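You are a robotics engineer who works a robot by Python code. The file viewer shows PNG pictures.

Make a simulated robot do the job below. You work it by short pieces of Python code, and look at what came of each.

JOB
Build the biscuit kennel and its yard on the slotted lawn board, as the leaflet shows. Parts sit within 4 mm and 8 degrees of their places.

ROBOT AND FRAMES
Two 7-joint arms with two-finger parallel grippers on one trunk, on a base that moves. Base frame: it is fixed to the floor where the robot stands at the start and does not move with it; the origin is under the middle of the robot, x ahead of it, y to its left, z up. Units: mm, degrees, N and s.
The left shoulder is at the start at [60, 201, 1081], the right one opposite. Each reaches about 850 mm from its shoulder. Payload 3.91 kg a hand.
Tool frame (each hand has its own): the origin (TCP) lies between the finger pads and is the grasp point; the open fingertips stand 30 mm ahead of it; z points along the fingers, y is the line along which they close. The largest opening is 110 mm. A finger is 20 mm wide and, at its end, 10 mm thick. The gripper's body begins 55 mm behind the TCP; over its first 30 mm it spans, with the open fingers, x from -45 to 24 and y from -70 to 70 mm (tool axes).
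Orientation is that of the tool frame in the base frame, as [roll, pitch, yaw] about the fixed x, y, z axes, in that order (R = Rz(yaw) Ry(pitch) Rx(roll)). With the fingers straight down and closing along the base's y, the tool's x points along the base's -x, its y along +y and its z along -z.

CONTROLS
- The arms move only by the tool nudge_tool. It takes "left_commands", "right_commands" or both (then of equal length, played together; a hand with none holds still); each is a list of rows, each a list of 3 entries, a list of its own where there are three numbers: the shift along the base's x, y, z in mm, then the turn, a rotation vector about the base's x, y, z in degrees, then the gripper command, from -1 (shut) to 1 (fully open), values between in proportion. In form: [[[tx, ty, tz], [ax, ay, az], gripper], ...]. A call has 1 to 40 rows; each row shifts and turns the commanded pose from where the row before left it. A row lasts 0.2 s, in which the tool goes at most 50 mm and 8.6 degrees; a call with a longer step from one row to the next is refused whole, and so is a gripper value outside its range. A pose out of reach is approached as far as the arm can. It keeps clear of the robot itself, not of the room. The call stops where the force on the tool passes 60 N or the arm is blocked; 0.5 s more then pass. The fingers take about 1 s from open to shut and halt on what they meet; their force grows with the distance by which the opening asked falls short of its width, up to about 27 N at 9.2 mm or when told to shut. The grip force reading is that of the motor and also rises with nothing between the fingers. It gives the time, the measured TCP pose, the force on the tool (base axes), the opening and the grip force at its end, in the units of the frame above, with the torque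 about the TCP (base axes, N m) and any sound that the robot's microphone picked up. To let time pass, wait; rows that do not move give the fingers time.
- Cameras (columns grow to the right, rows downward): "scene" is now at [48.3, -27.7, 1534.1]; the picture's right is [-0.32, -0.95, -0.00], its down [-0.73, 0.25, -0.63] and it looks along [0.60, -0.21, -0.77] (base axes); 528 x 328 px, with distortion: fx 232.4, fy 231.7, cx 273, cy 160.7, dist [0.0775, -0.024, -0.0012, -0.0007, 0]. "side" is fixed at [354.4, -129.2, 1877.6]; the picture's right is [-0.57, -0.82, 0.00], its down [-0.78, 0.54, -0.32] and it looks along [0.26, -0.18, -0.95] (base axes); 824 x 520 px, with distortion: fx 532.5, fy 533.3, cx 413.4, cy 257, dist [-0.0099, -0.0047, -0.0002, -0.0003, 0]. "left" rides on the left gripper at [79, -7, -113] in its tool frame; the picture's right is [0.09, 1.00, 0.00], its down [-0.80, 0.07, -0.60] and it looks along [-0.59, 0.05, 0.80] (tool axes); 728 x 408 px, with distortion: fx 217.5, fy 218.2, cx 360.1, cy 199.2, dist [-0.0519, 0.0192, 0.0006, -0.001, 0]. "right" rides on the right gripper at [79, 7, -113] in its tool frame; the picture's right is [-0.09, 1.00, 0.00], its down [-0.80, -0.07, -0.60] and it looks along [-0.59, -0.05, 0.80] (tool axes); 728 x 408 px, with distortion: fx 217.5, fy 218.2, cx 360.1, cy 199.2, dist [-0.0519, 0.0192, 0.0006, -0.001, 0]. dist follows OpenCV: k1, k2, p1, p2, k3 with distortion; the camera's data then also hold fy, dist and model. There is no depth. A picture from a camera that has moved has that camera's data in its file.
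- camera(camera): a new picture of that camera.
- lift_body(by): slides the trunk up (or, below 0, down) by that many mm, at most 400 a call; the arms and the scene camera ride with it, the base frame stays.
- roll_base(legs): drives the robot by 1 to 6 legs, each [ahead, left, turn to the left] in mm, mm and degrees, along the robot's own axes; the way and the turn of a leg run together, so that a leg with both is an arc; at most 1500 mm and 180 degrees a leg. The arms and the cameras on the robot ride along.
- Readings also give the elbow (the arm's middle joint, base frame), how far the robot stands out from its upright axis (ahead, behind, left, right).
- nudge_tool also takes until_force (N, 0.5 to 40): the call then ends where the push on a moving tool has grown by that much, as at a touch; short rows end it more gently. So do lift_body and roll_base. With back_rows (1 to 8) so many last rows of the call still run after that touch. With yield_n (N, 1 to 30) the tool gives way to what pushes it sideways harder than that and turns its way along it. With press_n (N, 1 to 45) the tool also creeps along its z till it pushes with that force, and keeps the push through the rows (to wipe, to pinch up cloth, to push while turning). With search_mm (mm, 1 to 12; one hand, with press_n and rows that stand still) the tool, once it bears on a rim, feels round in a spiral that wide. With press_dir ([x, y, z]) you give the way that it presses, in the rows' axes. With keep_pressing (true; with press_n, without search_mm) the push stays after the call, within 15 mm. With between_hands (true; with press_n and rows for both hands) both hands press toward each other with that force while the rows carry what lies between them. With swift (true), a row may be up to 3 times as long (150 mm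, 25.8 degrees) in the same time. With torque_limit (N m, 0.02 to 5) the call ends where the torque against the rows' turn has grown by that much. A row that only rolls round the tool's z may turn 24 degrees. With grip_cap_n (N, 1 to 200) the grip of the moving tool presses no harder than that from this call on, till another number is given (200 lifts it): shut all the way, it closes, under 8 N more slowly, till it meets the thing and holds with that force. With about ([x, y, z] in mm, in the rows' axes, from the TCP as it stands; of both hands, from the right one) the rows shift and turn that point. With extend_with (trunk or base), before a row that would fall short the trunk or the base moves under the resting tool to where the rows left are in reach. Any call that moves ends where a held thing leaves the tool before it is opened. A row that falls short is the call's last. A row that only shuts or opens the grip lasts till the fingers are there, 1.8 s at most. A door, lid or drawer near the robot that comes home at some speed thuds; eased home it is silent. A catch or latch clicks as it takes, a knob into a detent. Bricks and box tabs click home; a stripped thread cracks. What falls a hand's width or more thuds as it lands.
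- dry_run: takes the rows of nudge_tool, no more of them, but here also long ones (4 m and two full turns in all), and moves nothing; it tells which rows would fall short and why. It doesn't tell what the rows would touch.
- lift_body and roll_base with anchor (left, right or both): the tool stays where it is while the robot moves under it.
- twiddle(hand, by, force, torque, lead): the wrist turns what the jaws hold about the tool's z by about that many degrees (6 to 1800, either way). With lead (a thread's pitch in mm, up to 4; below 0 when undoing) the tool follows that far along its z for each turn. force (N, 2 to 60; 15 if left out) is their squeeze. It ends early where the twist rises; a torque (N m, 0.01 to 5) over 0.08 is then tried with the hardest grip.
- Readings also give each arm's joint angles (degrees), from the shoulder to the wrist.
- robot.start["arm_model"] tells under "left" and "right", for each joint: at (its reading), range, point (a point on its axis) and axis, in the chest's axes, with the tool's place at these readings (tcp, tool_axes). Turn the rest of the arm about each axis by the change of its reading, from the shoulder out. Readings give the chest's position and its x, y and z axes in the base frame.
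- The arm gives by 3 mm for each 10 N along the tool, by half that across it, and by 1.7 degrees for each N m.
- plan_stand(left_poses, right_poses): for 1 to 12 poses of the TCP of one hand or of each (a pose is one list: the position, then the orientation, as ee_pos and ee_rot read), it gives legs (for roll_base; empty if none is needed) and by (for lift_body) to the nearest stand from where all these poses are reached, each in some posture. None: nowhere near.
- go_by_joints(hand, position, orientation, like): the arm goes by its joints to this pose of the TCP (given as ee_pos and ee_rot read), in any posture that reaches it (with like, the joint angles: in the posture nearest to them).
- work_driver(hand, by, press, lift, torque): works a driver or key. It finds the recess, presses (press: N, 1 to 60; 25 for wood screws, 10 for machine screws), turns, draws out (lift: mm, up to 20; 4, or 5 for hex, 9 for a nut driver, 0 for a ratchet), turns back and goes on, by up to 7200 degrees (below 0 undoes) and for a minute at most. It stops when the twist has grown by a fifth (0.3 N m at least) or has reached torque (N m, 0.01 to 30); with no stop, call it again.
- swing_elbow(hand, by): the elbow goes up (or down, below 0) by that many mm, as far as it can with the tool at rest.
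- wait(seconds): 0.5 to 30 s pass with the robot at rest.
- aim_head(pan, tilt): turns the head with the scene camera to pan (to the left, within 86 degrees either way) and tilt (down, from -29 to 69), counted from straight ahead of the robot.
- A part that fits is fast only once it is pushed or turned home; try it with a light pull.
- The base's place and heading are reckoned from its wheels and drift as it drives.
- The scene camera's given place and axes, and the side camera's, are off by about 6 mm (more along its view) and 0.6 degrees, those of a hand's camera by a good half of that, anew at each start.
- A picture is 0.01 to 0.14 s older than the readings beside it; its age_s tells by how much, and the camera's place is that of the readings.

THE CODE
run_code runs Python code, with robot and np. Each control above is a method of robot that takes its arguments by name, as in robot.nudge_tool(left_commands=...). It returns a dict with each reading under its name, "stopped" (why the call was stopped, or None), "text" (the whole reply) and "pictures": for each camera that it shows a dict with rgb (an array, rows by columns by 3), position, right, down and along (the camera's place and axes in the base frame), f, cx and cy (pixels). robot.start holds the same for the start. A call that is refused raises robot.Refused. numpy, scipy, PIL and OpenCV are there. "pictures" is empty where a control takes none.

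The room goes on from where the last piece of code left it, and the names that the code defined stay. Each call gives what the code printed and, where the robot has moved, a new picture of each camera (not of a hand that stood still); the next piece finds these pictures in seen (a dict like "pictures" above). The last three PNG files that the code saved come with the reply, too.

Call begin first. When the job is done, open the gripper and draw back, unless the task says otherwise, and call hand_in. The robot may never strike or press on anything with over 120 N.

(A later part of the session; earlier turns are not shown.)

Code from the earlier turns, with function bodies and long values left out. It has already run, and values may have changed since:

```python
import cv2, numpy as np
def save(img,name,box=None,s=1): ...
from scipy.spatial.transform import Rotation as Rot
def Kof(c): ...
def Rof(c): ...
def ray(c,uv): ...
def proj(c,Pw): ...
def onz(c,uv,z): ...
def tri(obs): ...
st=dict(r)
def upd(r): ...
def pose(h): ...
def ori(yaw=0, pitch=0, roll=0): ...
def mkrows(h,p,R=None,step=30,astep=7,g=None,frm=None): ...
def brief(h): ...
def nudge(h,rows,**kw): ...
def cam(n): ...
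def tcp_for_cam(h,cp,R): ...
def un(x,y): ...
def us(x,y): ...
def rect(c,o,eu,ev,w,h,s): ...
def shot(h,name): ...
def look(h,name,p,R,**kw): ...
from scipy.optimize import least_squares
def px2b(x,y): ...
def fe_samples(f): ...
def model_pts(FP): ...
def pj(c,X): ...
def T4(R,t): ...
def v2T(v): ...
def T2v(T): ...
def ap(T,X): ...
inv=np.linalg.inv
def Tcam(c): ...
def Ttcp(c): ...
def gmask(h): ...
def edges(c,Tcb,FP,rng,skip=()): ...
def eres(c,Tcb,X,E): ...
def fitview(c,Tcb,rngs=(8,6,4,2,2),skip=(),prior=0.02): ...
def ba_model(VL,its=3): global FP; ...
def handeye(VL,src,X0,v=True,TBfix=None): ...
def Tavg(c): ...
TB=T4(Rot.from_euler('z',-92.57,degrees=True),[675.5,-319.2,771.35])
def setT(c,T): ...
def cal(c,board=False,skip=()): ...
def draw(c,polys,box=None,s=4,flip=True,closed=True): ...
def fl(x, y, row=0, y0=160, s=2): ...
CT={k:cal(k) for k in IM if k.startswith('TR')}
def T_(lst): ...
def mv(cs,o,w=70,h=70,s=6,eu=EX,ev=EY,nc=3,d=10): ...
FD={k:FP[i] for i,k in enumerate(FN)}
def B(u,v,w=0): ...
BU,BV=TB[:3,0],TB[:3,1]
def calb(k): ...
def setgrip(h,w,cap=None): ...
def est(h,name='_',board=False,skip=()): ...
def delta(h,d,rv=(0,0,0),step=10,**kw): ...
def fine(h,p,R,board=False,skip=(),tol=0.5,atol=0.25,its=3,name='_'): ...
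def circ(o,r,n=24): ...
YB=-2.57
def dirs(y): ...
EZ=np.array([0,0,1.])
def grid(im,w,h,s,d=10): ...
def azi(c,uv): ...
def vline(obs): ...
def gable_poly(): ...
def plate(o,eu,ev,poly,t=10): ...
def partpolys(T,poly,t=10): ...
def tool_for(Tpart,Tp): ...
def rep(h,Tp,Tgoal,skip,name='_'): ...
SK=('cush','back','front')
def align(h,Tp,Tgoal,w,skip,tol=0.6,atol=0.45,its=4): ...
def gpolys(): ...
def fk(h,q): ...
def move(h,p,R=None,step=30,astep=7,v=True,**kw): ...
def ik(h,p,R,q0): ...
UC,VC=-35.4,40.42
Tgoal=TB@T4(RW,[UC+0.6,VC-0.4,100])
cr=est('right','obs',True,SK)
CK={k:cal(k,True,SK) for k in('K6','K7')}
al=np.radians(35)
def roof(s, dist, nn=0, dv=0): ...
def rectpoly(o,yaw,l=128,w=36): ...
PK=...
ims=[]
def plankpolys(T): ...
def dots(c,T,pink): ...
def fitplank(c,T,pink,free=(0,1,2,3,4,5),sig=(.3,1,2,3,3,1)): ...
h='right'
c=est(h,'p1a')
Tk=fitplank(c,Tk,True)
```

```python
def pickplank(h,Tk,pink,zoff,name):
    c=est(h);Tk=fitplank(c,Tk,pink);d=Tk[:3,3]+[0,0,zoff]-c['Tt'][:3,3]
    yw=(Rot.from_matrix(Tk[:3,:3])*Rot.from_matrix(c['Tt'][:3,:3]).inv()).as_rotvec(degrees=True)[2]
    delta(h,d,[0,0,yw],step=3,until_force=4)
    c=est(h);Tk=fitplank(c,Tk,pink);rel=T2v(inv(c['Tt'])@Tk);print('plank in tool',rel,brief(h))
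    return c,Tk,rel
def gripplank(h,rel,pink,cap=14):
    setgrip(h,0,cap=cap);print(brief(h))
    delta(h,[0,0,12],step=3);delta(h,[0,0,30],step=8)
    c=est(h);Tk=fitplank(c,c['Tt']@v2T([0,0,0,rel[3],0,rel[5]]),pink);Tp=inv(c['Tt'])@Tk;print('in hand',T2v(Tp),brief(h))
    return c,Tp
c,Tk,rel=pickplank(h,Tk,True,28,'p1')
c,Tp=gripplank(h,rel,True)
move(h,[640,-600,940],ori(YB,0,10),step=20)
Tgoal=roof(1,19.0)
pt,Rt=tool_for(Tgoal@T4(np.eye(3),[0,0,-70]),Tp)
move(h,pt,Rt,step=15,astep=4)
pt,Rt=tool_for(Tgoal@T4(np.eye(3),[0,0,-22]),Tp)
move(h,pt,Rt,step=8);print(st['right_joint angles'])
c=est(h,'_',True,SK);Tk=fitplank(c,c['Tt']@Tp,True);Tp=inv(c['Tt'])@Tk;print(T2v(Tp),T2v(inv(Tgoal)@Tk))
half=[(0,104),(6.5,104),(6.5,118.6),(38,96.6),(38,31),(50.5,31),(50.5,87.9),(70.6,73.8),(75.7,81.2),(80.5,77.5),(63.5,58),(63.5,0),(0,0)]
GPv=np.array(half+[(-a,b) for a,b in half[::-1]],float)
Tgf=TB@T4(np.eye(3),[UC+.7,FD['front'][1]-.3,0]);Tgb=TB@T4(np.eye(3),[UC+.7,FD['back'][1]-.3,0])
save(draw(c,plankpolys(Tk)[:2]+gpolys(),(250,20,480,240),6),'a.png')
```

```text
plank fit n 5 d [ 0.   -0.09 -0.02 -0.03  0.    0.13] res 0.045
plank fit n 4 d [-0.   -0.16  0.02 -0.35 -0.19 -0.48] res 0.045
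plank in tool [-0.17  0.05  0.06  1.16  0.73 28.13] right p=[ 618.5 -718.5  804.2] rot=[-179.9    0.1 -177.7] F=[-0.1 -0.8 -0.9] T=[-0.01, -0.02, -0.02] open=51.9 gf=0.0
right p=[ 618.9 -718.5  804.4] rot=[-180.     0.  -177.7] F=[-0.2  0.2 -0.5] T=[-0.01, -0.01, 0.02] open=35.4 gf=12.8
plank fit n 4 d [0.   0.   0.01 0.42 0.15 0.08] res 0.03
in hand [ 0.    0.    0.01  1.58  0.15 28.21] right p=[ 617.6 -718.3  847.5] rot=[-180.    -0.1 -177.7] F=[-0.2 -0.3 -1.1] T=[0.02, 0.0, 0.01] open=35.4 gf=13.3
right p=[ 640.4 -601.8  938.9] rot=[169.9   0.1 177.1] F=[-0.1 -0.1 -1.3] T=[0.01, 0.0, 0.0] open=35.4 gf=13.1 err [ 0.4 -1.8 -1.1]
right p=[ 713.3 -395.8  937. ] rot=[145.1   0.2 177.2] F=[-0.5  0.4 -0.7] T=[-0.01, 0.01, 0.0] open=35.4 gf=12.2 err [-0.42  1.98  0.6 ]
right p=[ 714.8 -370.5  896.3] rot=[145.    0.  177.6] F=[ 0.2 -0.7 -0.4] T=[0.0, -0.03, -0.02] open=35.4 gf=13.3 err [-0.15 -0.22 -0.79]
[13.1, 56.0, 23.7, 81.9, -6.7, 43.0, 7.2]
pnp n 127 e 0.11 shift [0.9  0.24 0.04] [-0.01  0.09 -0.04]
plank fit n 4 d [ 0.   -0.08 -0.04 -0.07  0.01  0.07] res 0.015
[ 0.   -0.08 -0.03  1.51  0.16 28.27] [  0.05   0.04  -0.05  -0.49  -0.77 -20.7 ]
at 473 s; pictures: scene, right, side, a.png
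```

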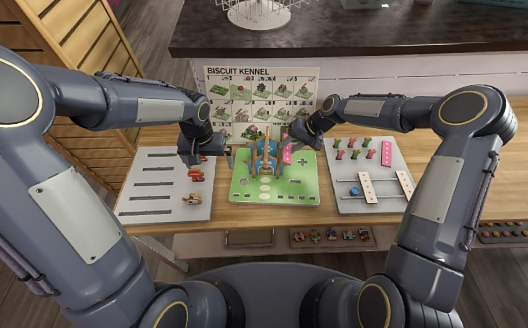

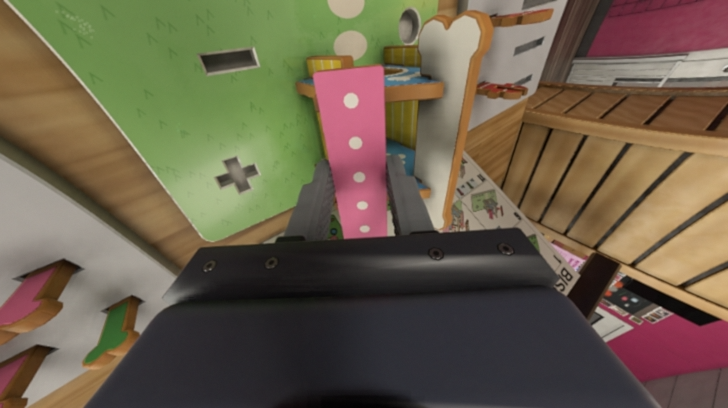

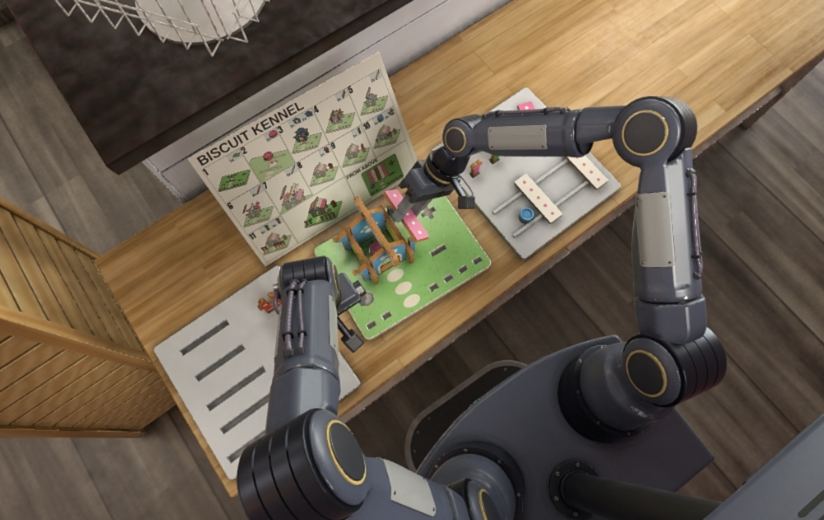

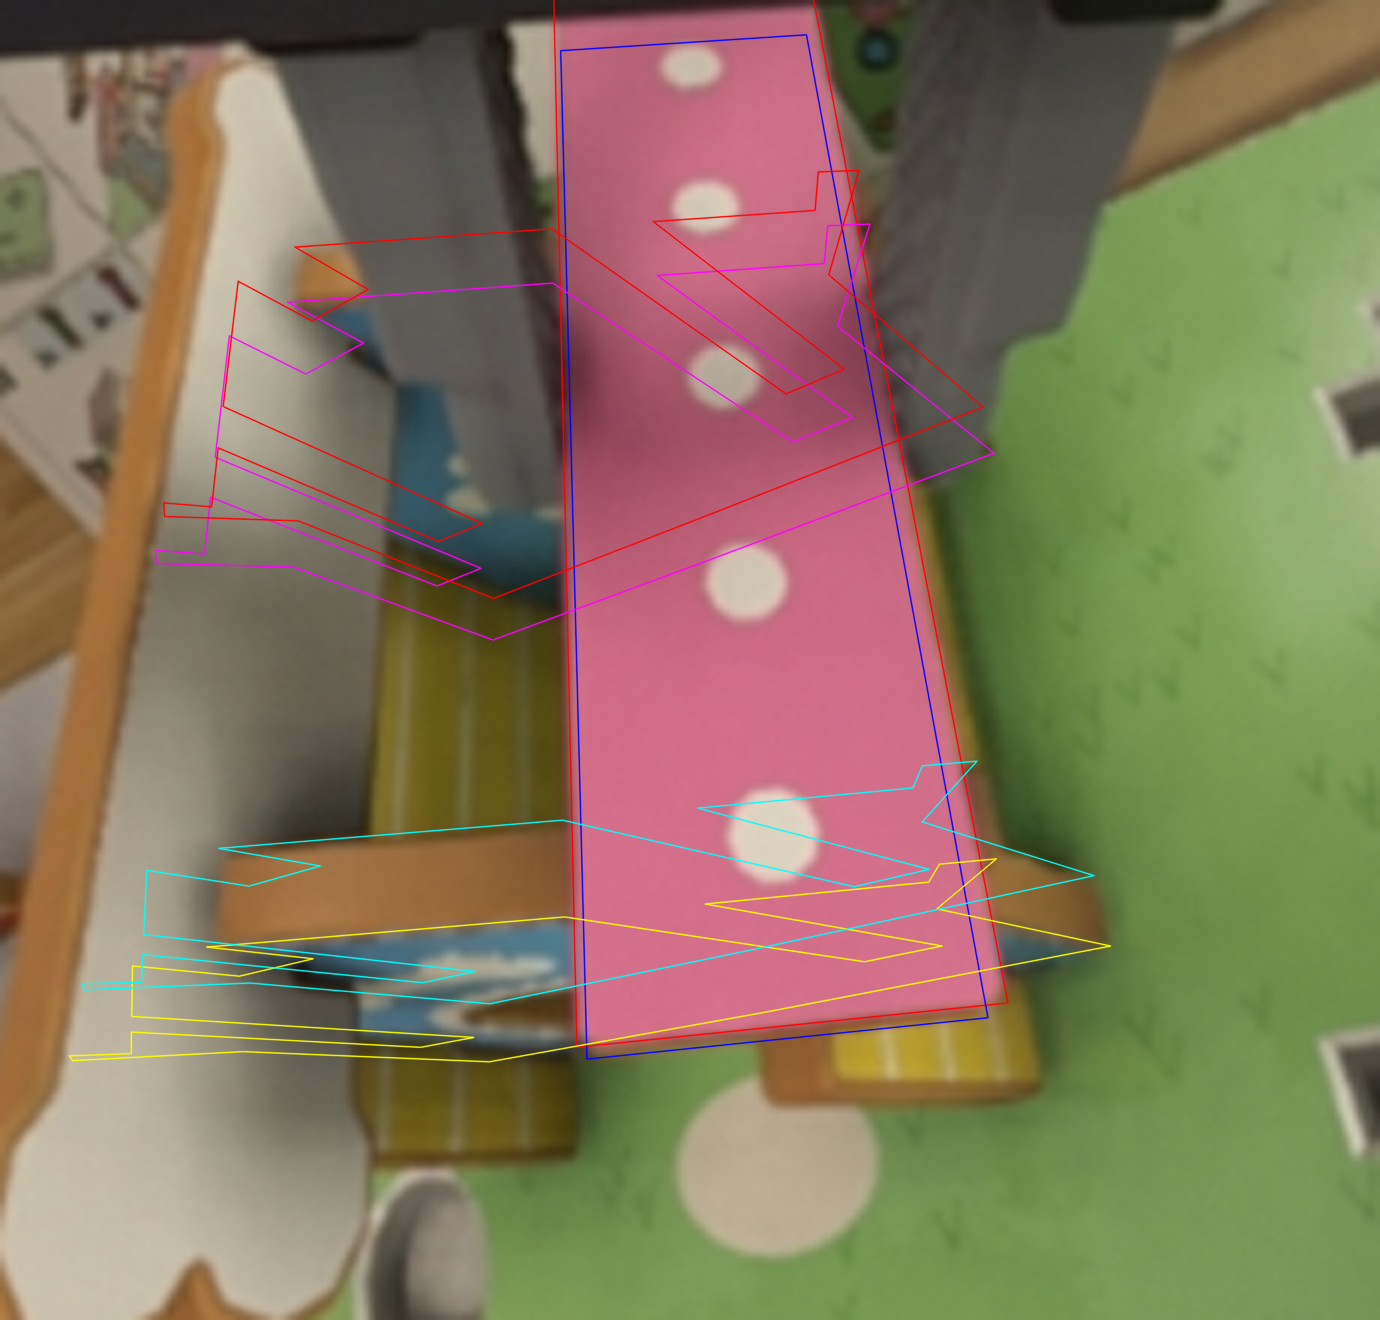

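```python
def gopart(h,Tp,Tgoal,xyz,e,c,step=2,**kw):
    pt,Rt=tool_for(Tgoal@T4(np.eye(3),xyz),Tp);T=c['Tt']
    rv=(Rt*Rot.from_matrix(T[:3,:3]).inv()).as_rotvec(degrees=True)
    return delta(h,pt-T[:3,3],rv*(abs(rv)>.3)*.7,step=step,**kw)
c,e=rep(h,Tp,Tgoal,SK)
gopart(h,Tp,Tgoal,[0,1.2,-11],e,c,until_force=3);c,e=rep(h,Tp,Tgoal,SK)
gopart(h,Tp,Tgoal,[0,1.0,-3],e,c,until_force=3);c,e=rep(h,Tp,Tgoal,SK)
gopart(h,Tp,Tgoal,[0,e[4],2],e,c,step=.7,until_force=2.5);c,e=rep(h,Tp,Tgoal,SK)
Tk=fitplank(c,c['Tt']@Tp,True);print(T2v(inv(Tgoal)@Tk))
save(draw(c,plankpolys(Tk)[:2],(250,20,480,240),6),'a.png')
```

```text
pnp n 127 e 0.09 shift [0.77 0.21 0.06] [ 0.01  0.08 -0.04]
part err (rot,uvw) [  0.02  -0.01  -0.09  -0.39  -0.74 -20.79] right p=[ 714.4 -370.3  896.5] rot=[145.    0.  177.6] F=[-0.4  0.3 -0.6] T=[-0.03, 0.0, -0.04] open=35.4 gf=12.7
pnp n 125 e 0.1 shift [0.71 0.29 0.32] [-0.04  0.08  0.07]
part err (rot,uvw) [  0.04   0.04  -0.06  -0.85   0.52 -11.33] right p=[ 715.4 -363.1  888.7] rot=[145.    0.  177.4] F=[ 1.   0.4 -0.5] T=[-0.03, 0.02, -0.02] open=35.4 gf=13.1
pnp n 128 e 0.11 shift [ 0.33 -2.    0.55] [ 0.02  0.08 -0.04]
part err (rot,uvw) [ 0.02 -0.09 -0.13  0.54  1.42 -3.3 ] right p=[ 715.2 -356.   881.9] rot=[145.    0.2 177.5] F=[-0.6  0.6  0.4] T=[0.0, -0.01, 0.0] open=35.4 gf=12.6
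STOPPED: stopped in row 7 (right hand): the force on the tool changed by as much as was asked; the commanded pose now lies on the row's line, as far along as the tool got
pnp n 120 e 0.12 shift [ 0.22 -0.66  0.93] [-0.03  0.07 -0.06]
part err (rot,uvw) [ 0.01 -0.15 -0.14  0.78  1.87 -0.77] right p=[ 715.3 -355.5  880.8] rot=[145.    0.2 177.5] F=[ 0.2  0.3 -0.1] T=[0.02, 0.02, 0.0] open=35.4 gf=12.3
plank fit n 4 d [-0.   -0.06 -0.   -0.03 -0.    0.05] res 0.0
[ 0.01 -0.21 -0.15  0.76  1.87 -0.72]
at 480 s; pictures: scene, right, side, a.png
```

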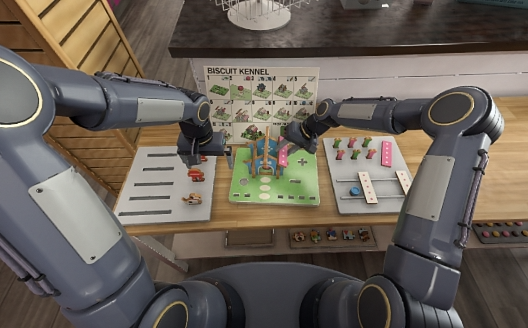

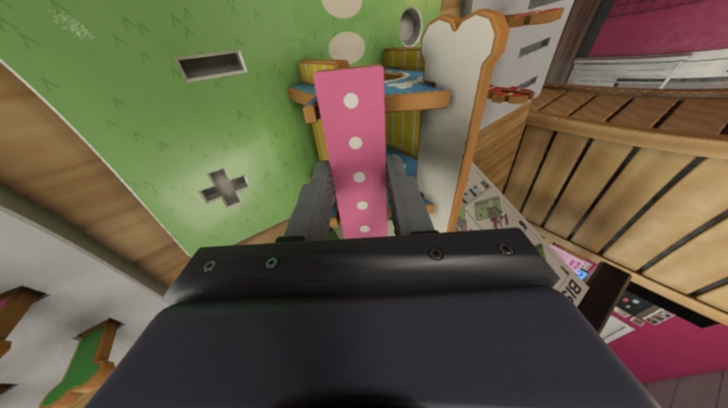

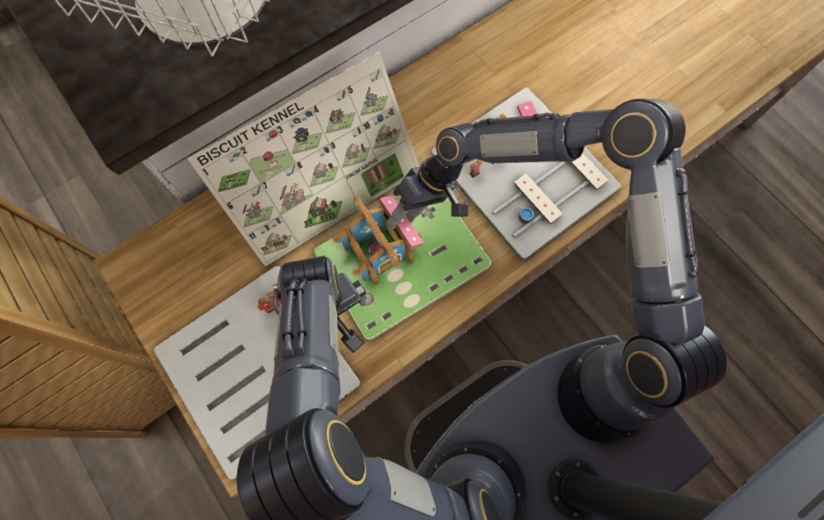

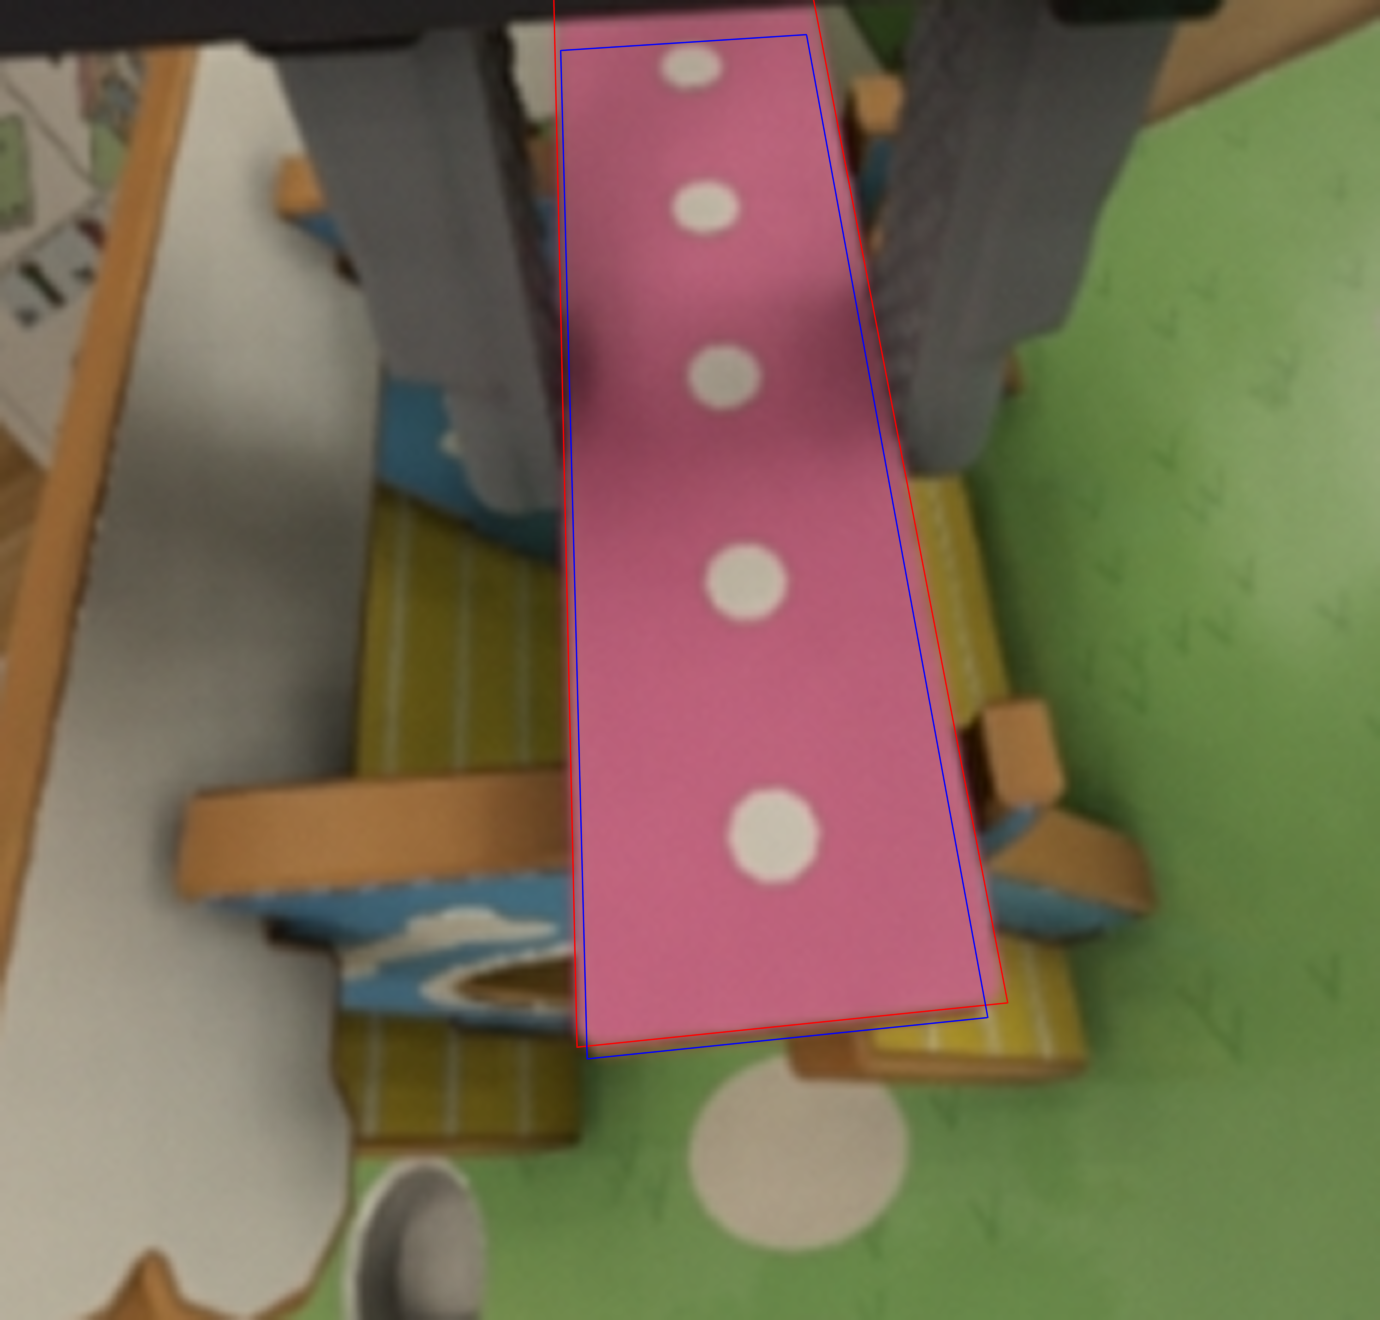

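```python
gopart(h,Tp,Tgoal,[0,-0.6,-0.8],e,c,step=.7,until_force=2.5);c,e=rep(h,Tp,Tgoal,SK)
setgrip(h,48)
c=est(h,'_',True,SK);Tk=fitplank(c,c['Tt']@Tp,True);print(T2v(inv(roof(1,18))@Tk))
delta(h,-Tgoal[:3,2]*45,step=8)
c=est(h,'pr',True,SK);Tk=fitplank(c,Tk,True);print(T2v(inv(roof(1,18))@Tk));TPR=Tk.copy()
save(draw(c,plankpolys(Tk)[:2],(250,20,480,240),6),'a.png')
```

```text
pnp n 127 e 0.13 shift [ 0.06 -0.44  0.57] [0.04 0.03 0.  ]
part err (rot,uvw) [-0.05 -0.06 -0.08 -1.   -0.89 -1.58] right p=[ 716.  -359.2  879.6] rot=[145.    0.1 177.5] F=[ 0.   0.8 -0.1] T=[-0.02, -0.01, 0.01] open=35.4 gf=12.5
pnp n 126 e 0.13 shift [ 0.18 -0.43  0.5 ] [0.04 0.14 0.02]
plank fit n 4 d [0.   0.01 0.11 0.01 0.25 0.37] res 0.03
[-0.03  0.07  0.1  -1.04  0.11 -0.65]
pnp n 131 e 0.09 shift [ 0.36 -0.2   0.25] [0.02 0.07 0.01]
plank fit n 5 d [ 0.    0.06 -0.09  0.13  0.18  0.04] res 0.06
[-0.03  0.13  0.01 -0.91  0.28 -0.62]
at 485 s; pictures: scene, right, side, a.png
```

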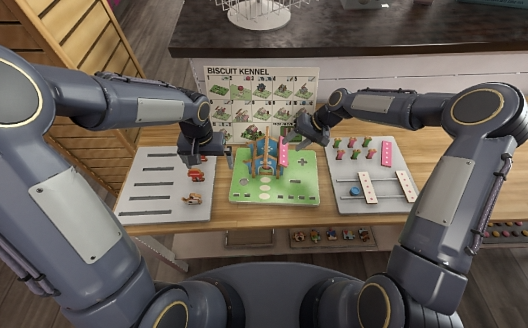

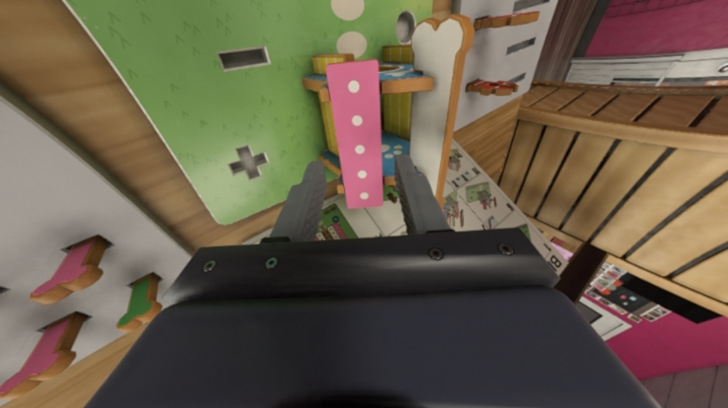

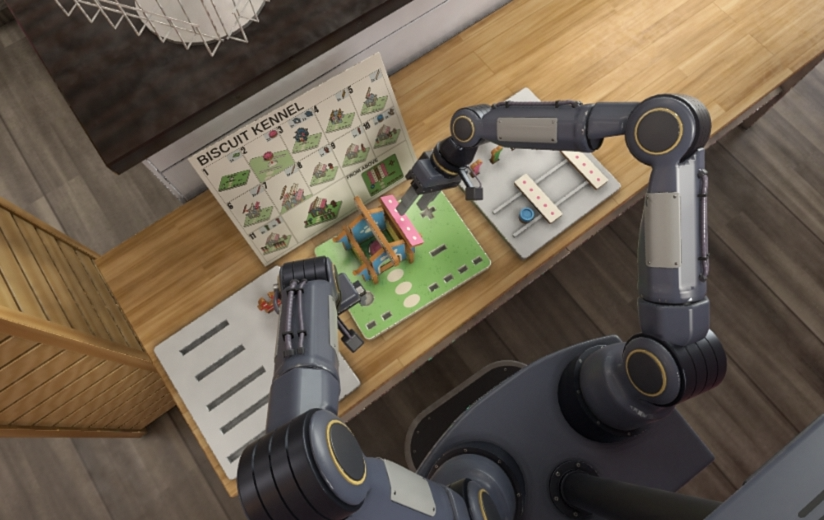

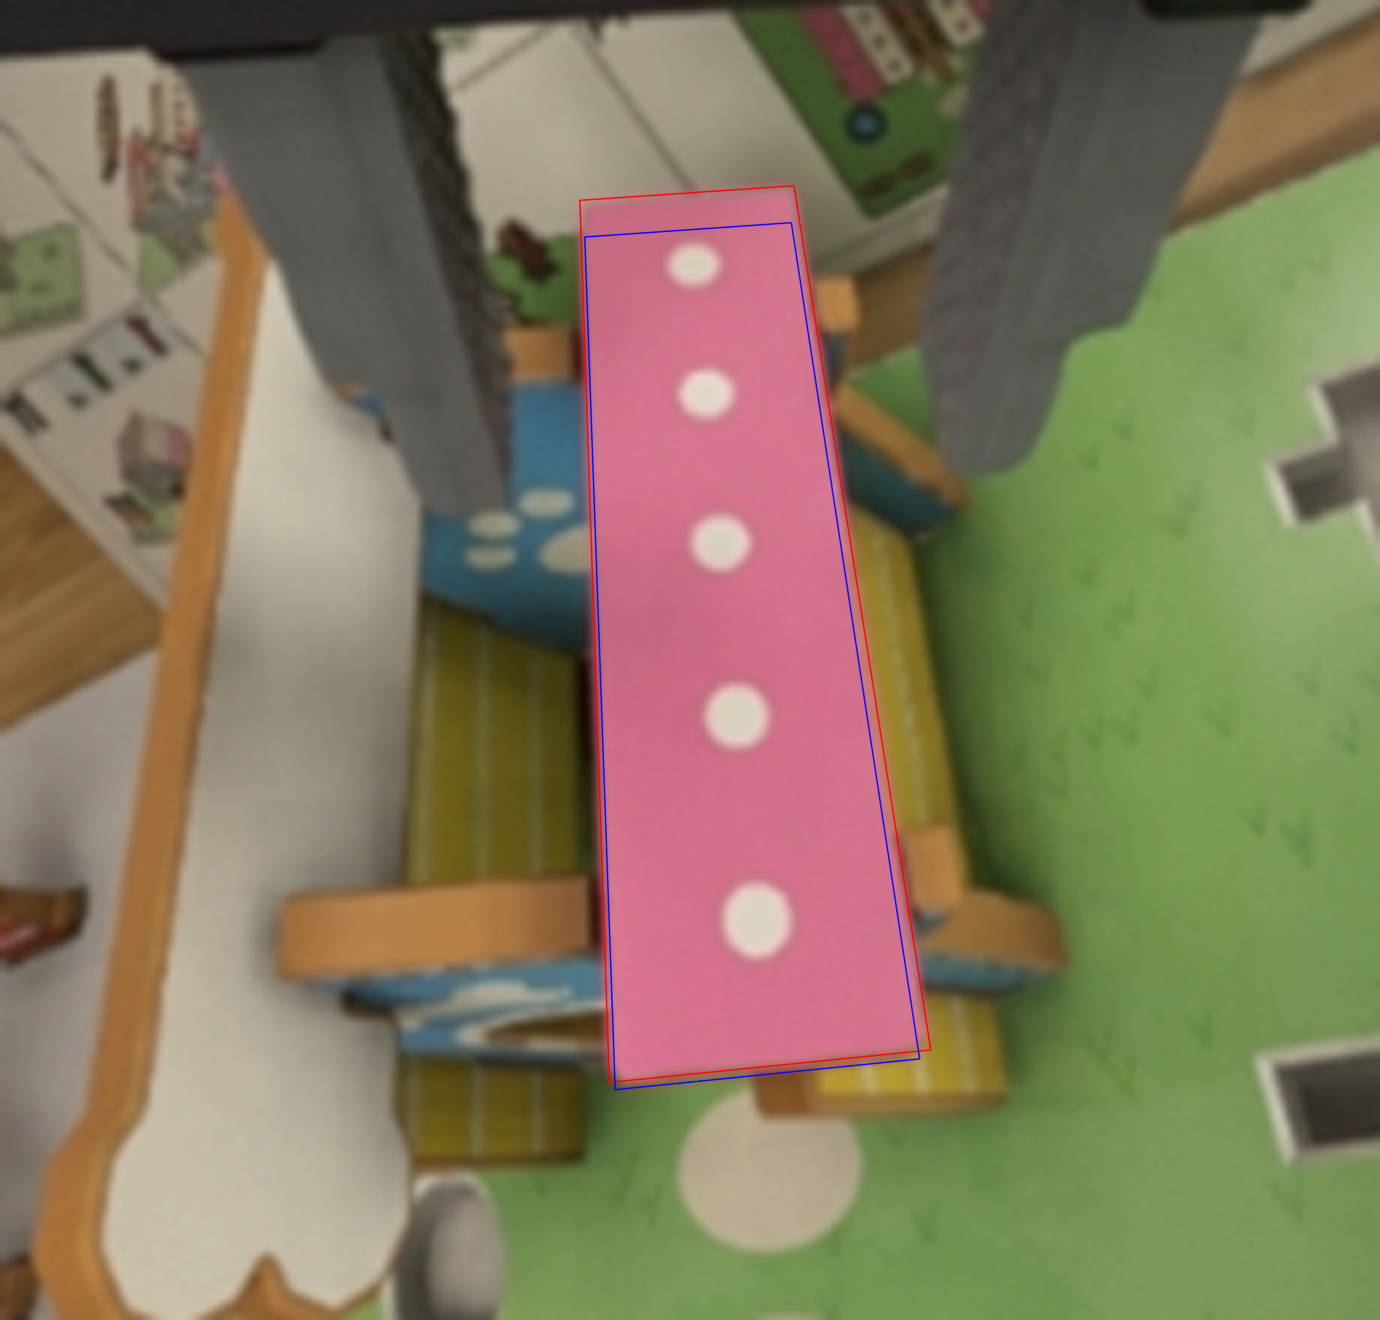

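```python
move(h,[700,-480,950],ori(YB,0,15),step=20)
Tk=T4(ori(-17),[771.7,-764.1,767.5])
move(h,Tk[:3,3]+[0,0,130],ori(-17));move(h,Tk[:3,3]+[0,0,85],ori(-17),step=12)
c=est(h,'p2a');Tk=fitplank(c,Tk,True);print(Tk[:3,3],Rot.from_matrix(Tk[:3,:3]).as_euler('xyz',degrees=True),c['Tt'][:3,3],st['right_joint angles'])
T=T4(ori(-17),Tk[:3,3]+[0,0,31.5])
fp=[ap(T,[[-10,s*24,z],[10,s*24,z],[10,s*w,z],[-10,s*w,z]]) for s in(-1,1) for z,w in((30,34),(-15,44))]
save(draw(c,plankpolys(Tk)[:1]+fp,(280,60,470,240),6),'a.png')
```

```text
right p=[ 699.8 -480.7  950.2] rot=[164.9  -0.2 177.5] F=[-0.9 -1.1  0.6] T=[0.01, -0.01, 0.03] open=48.4 gf=0.1 err [-0.2 -0.7  0.2]
right p=[ 773.2 -762.8  896.4] rot=[179.9  -0.3 163. ] F=[-0.8  0.1  0. ] T=[0.04, -0.04, -0.02] open=48.4 gf=0.0 err [ 1.5  1.3 -1.1]
right p=[ 772.1 -764.3  853. ] rot=[180.    0.2 163.1] F=[-0.2 -0.7  0.2] T=[0.03, -0.01, -0.03] open=48.4 gf=0.0 err [ 0.4 -0.2  0.5]
plank fit n 5 d [ 0.    0.03 -0.18  0.15  0.02 -0.1 ] res 0.045
[ 771.57 -764.04  767.6 ] [180.    -0.03 163.18] [ 771.39 -764.88  852.63] [24.9, 63.8, 2.2, 41.0, -21.8, 67.8, -0.5]
at 491 s; pictures: scene, right, side, a.png
```

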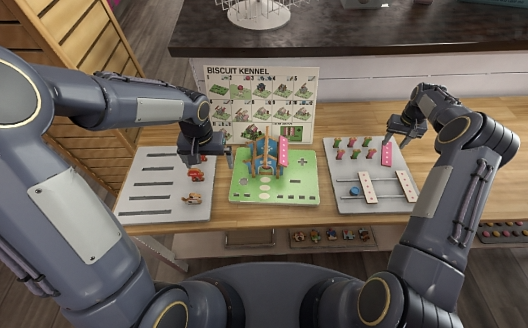

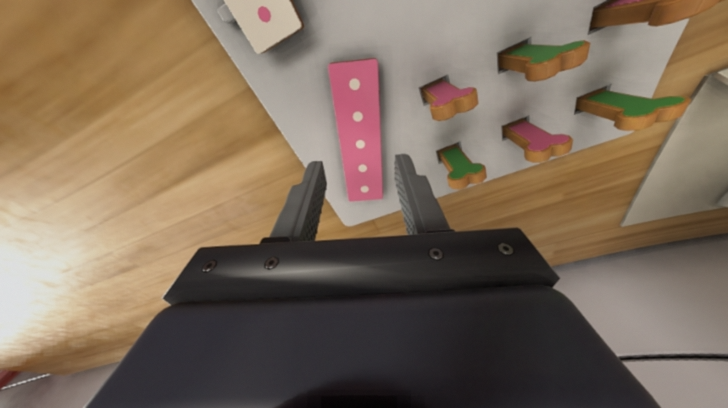

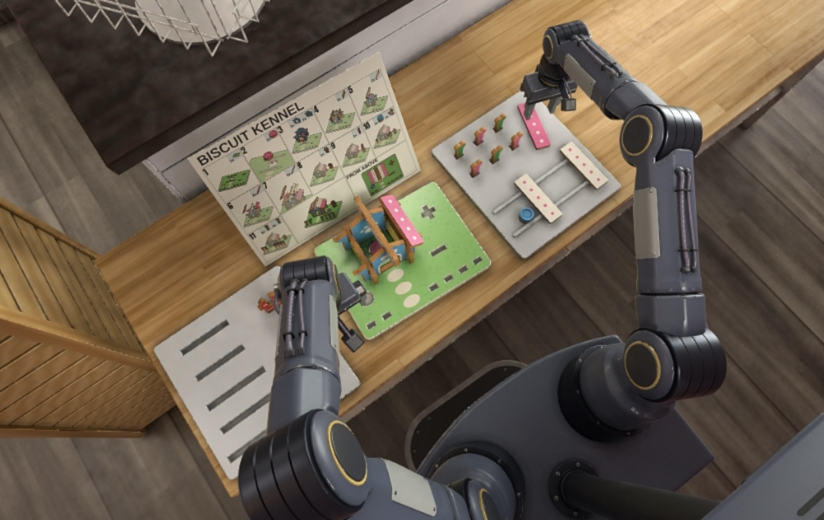

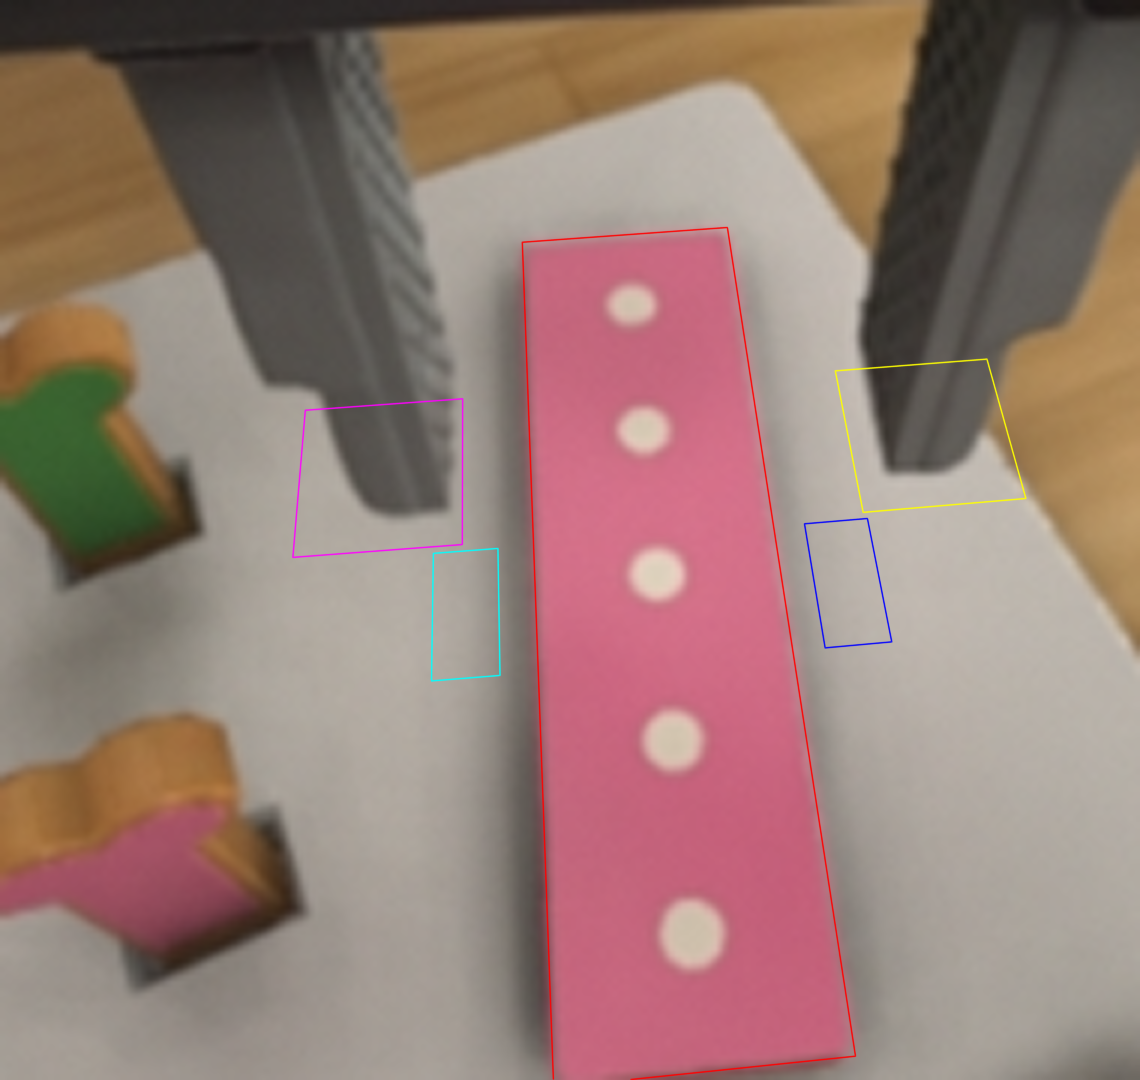

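```python
c,Tk,rel=pickplank(h,Tk,True,32,'p2')
assert abs(rel[5]-32)<2
c,Tp=gripplank(h,rel,True)
delta(h,[0,0,50],step=12)
TX=T4(ori(YB),B(128,-45,0))
pt,Rt=tool_for(TX,Tp)
move(h,pt+[0,0,90],Rt,step=20);move(h,pt+[0,0,8],Rt,step=10)
SKX=SK+('f4','f5')
c,e=rep(h,Tp,TX,SKX)
gopart(h,Tp,TX,[0,0,1.5],e,c,step=1,until_force=2.5);c,e=rep(h,Tp,TX,SKX)
setgrip(h,52);delta(h,[0,0,80],step=12)
c=est(h,'_',True,SKX);Tk=fitplank(c,TX,True);print(T2v(inv(TX)@Tk))
```

```text
plank fit n 5 d [ 0.    0.   -0.    0.04  0.09  0.02] res 0.045
plank fit n 4 d [-0.   -0.17  0.04 -0.25 -0.49 -0.14] res 0.03
plank in tool [-0.01  0.07 -0.04  0.17  0.97 30.85] right p=[ 771.3 -765.   798.9] rot=[180.    0.2 163.1] F=[0.  0.6 0.1] T=[0.01, -0.02, -0.01] open=48.5 gf=0.2
right p=[ 771.1 -764.9  799.2] rot=[-179.6    0.1  163.1] F=[ 0.8 -0.2  0.1] T=[0.04, -0.02, 0.02] open=35.3 gf=12.2
plank fit n 4 d [ 0.    0.04 -0.04 -0.85  0.1  -0.14] res 0.045
in hand [ 0.    0.04 -0.04 -0.67  0.1  30.71] right p=[ 770.2 -763.6  841. ] rot=[-179.6    0.1  163.1] F=[-0.3  0.1 -1.1] T=[0.01, 0.01, 0.03] open=35.3 gf=12.5
right p=[ 622.4 -443.8  892.7] rot=[179.8   0.2 177.2] F=[ 0.2  0.5 -0.9] T=[-0.02, -0.02, -0.03] open=35.3 gf=12.5 err [-1.71  1.32  0.64]
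right p=[ 623.8 -445.2  810.7] rot=[179.7   0.2 177.2] F=[ 0.4 -0.4 -0.6] T=[-0.04, -0.02, 0.02] open=35.3 gf=12.4 err [-0.31 -0.08  0.64]
pnp n 188 e 0.13 shift [ 0.84  0.32 -1.06] [-0.14 -0.15 -0.03]
part err (rot,uvw) [-0.06 -0.36  0.2  -0.11  0.55 -7.59] right p=[ 623.6 -445.2  811. ] rot=[179.7   0.2 177.3] F=[-0.3  0.9 -0.3] T=[-0.02, -0.01, 0.01] open=35.3 gf=12.8
STOPPED: stopped in row 9 (right hand): the force on the tool changed by as much as was asked; the commanded pose now lies on the row's line, as far along as the tool got
pnp n 183 e 0.14 shift [0.43 0.59 0.11] [-0.12 -0.04 -0.06]
part err (rot,uvw) [ 0.01  0.25  0.18 -0.25 -0.73 -1.16] right p=[ 624.6 -446.1  804.4] rot=[179.9  -0.3 177.3] F=[ 0.  -1.9 -0.2] T=[-0.01, 0.0, 0.02] open=35.3 gf=13.2
pnp n 305 e 0.15 shift [ 0.92 -0.22  0.24] [ 0.01 -0.02 -0.02]
plank fit n 5 d [-0.   -0.07  0.1  -0.06 -0.6  -0.04] res 0.045
[-0.   -0.07  0.1  -0.06 -0.6  -0.04]
at 514 s; pictures: scene, right, side
```

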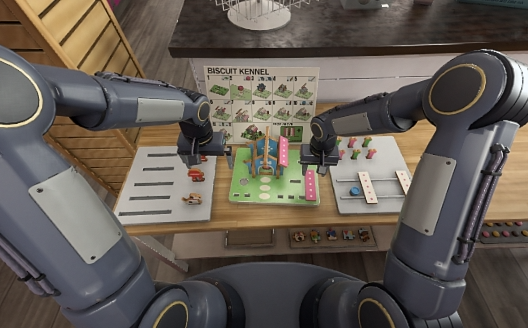

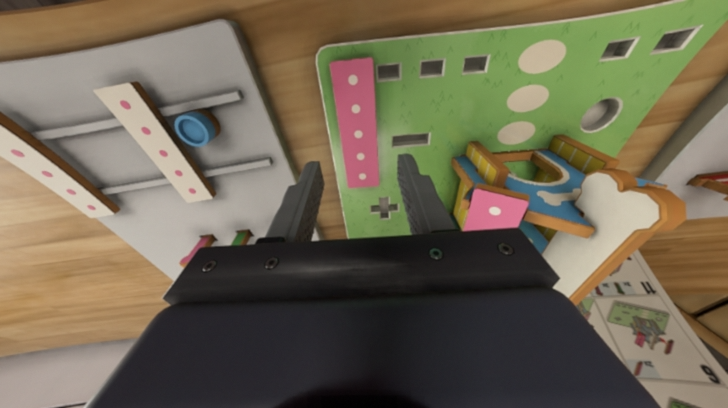

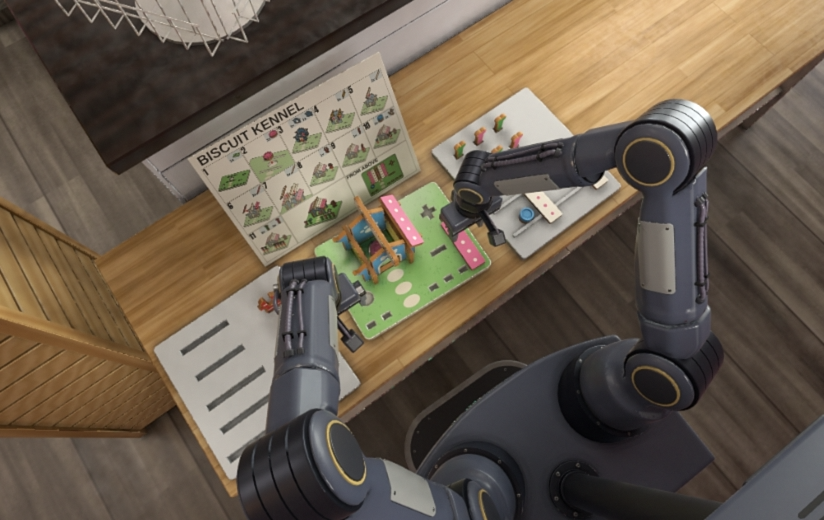

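```python
move('right',[620,-720,930],ori(0))
h='left';setgrip(h,52)
move(h,[620,-445,975],ori(YB));move(h,Tk[:3,3]+[0,0,70],ori(YB),step=12);print(st['left_joint angles'])
c,Tk,rel=pickplank(h,Tk,True,32,'p2')
assert abs(rel[5]-32)<2
c,Tp=gripplank(h,rel,True)
move(h,[624,-445,985],ori(YB),step=15)
Tgoal=roof(-1,19.0,0,0.2)
move(h,[680,-200,985],ori(YB,0,-10),step=15)
pt,Rt=tool_for(Tgoal@T4(np.eye(3),[0,0,-70]),Tp)
move(h,pt,Rt,step=15,astep=4)
pt,Rt=tool_for(Tgoal@T4(np.eye(3),[0,0,-22]),Tp)
move(h,pt,Rt,step=8);print(st['left_joint angles'])
c=est(h,'_',True,SK);Tk=fitplank(c,c['Tt']@Tp,True);Tp=inv(c['Tt'])@Tk;print(T2v(Tp),T2v(inv(Tgoal)@Tk))
save(draw(c,plankpolys(Tk)[:2]+gpolys(),(250,20,480,240),6),'a.png')
```

```text
right p=[ 621.8 -722.8  930.1] rot=[-179.9    0.  -179.8] F=[-0.1 -0.3 -0.7] T=[0.0, -0.01, -0.01] open=52.2 gf=0.2 err [ 1.8 -2.8  0.1]
left p=[ 620.3 -443.8  974.4] rot=[-179.8    0.   177.4] F=[-0.1 -0.2 -0.2] T=[-0.02, -0.02, -0.02] open=52.0 gf=0.0 err [ 0.3  1.2 -0.6]
left p=[ 624. -447.  842.] rot=[-179.8    0.   177.4] F=[0.  0.  0.2] T=[0.0, -0.03, -0.04] open=52.0 gf=0.0 err [-0.84 -1.35  0.61]
[-37.5, 72.3, -0.4, 70.7, -19.9, 50.9, 49.6]
plank fit n 5 d [ 0.    0.05 -0.02  0.27  0.53  0.04] res 0.03
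plank fit n 4 d [ 0.   -0.04  0.07 -0.04  0.25 -0.84] res 0.06
plank in tool [-0.19  0.08  0.14 -0.21  0.24 31.69] left p=[ 625.  -444.4  803.8] rot=[-179.8    0.1  177.4] F=[ 0.2 -0.3  0.8] T=[-0.02, -0.01, 0.0] open=52.0 gf=0.1
left p=[ 624.8 -445.1  804.4] rot=[-179.9    0.3  177.4] F=[0.3 0.3 0.1] T=[0.02, 0.04, 0.04] open=35.4 gf=12.5
plank fit n 4 d [0.   0.01 0.07 0.18 0.21 0.28] res 0.06
in hand [ 0.    0.01  0.07 -0.03  0.21 31.97] left p=[ 623.8 -445.8  845.6] rot=[180.    0.3 177.4] F=[ 0.1 -0.1 -2. ] T=[0.0, 0.01, 0.03] open=35.4 gf=12.4
left p=[ 624.5 -444.9  983.7] rot=[180.   -0.2 177.4] F=[-0.1 -0.4 -0.3] T=[-0.01, -0.01, -0.01] open=35.4 gf=12.9 err [ 0.5  0.1 -1.3]
left p=[ 681.5 -199.8  985.5] rot=[-170.2   -0.1  177.1] F=[ 0.2  0.2 -0.6] T=[0.02, -0.03, 0.0] open=35.4 gf=12.4 err [1.5 0.2 0.5]
left p=[ 721.5 -173.9  941.6] rot=[-144.8    0.2  178. ] F=[ 0.4  0.2 -1.3] T=[0.01, -0.02, 0.01] open=35.4 gf=12.3 err [-0.88 -0.79  1.9 ]
left p=[ 720.5 -199.4  899.9] rot=[-144.9    0.2  177.4] F=[-0.8 -0.7 -0.9] T=[-0.01, -0.04, 0.0] open=35.4 gf=12.3 err [-0.64  1.21 -0.48]
[12.8, 54.1, 16.4, 78.3, 2.2, 50.6, -6.4]
pnp n 109 e 0.07 shift [-0.14 -0.05  0.33] [0.11 0.07 0.05]
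plank fit n 4 d [-0.   -0.12  0.01 -0.09 -0.01  0.21] res 0.06
[ 0.   -0.11  0.08 -0.12  0.2  32.18] [ -0.04  -0.22   0.07   0.53   1.86 -23.08]
at 544 s; pictures: scene, right, left, side, a.png
```

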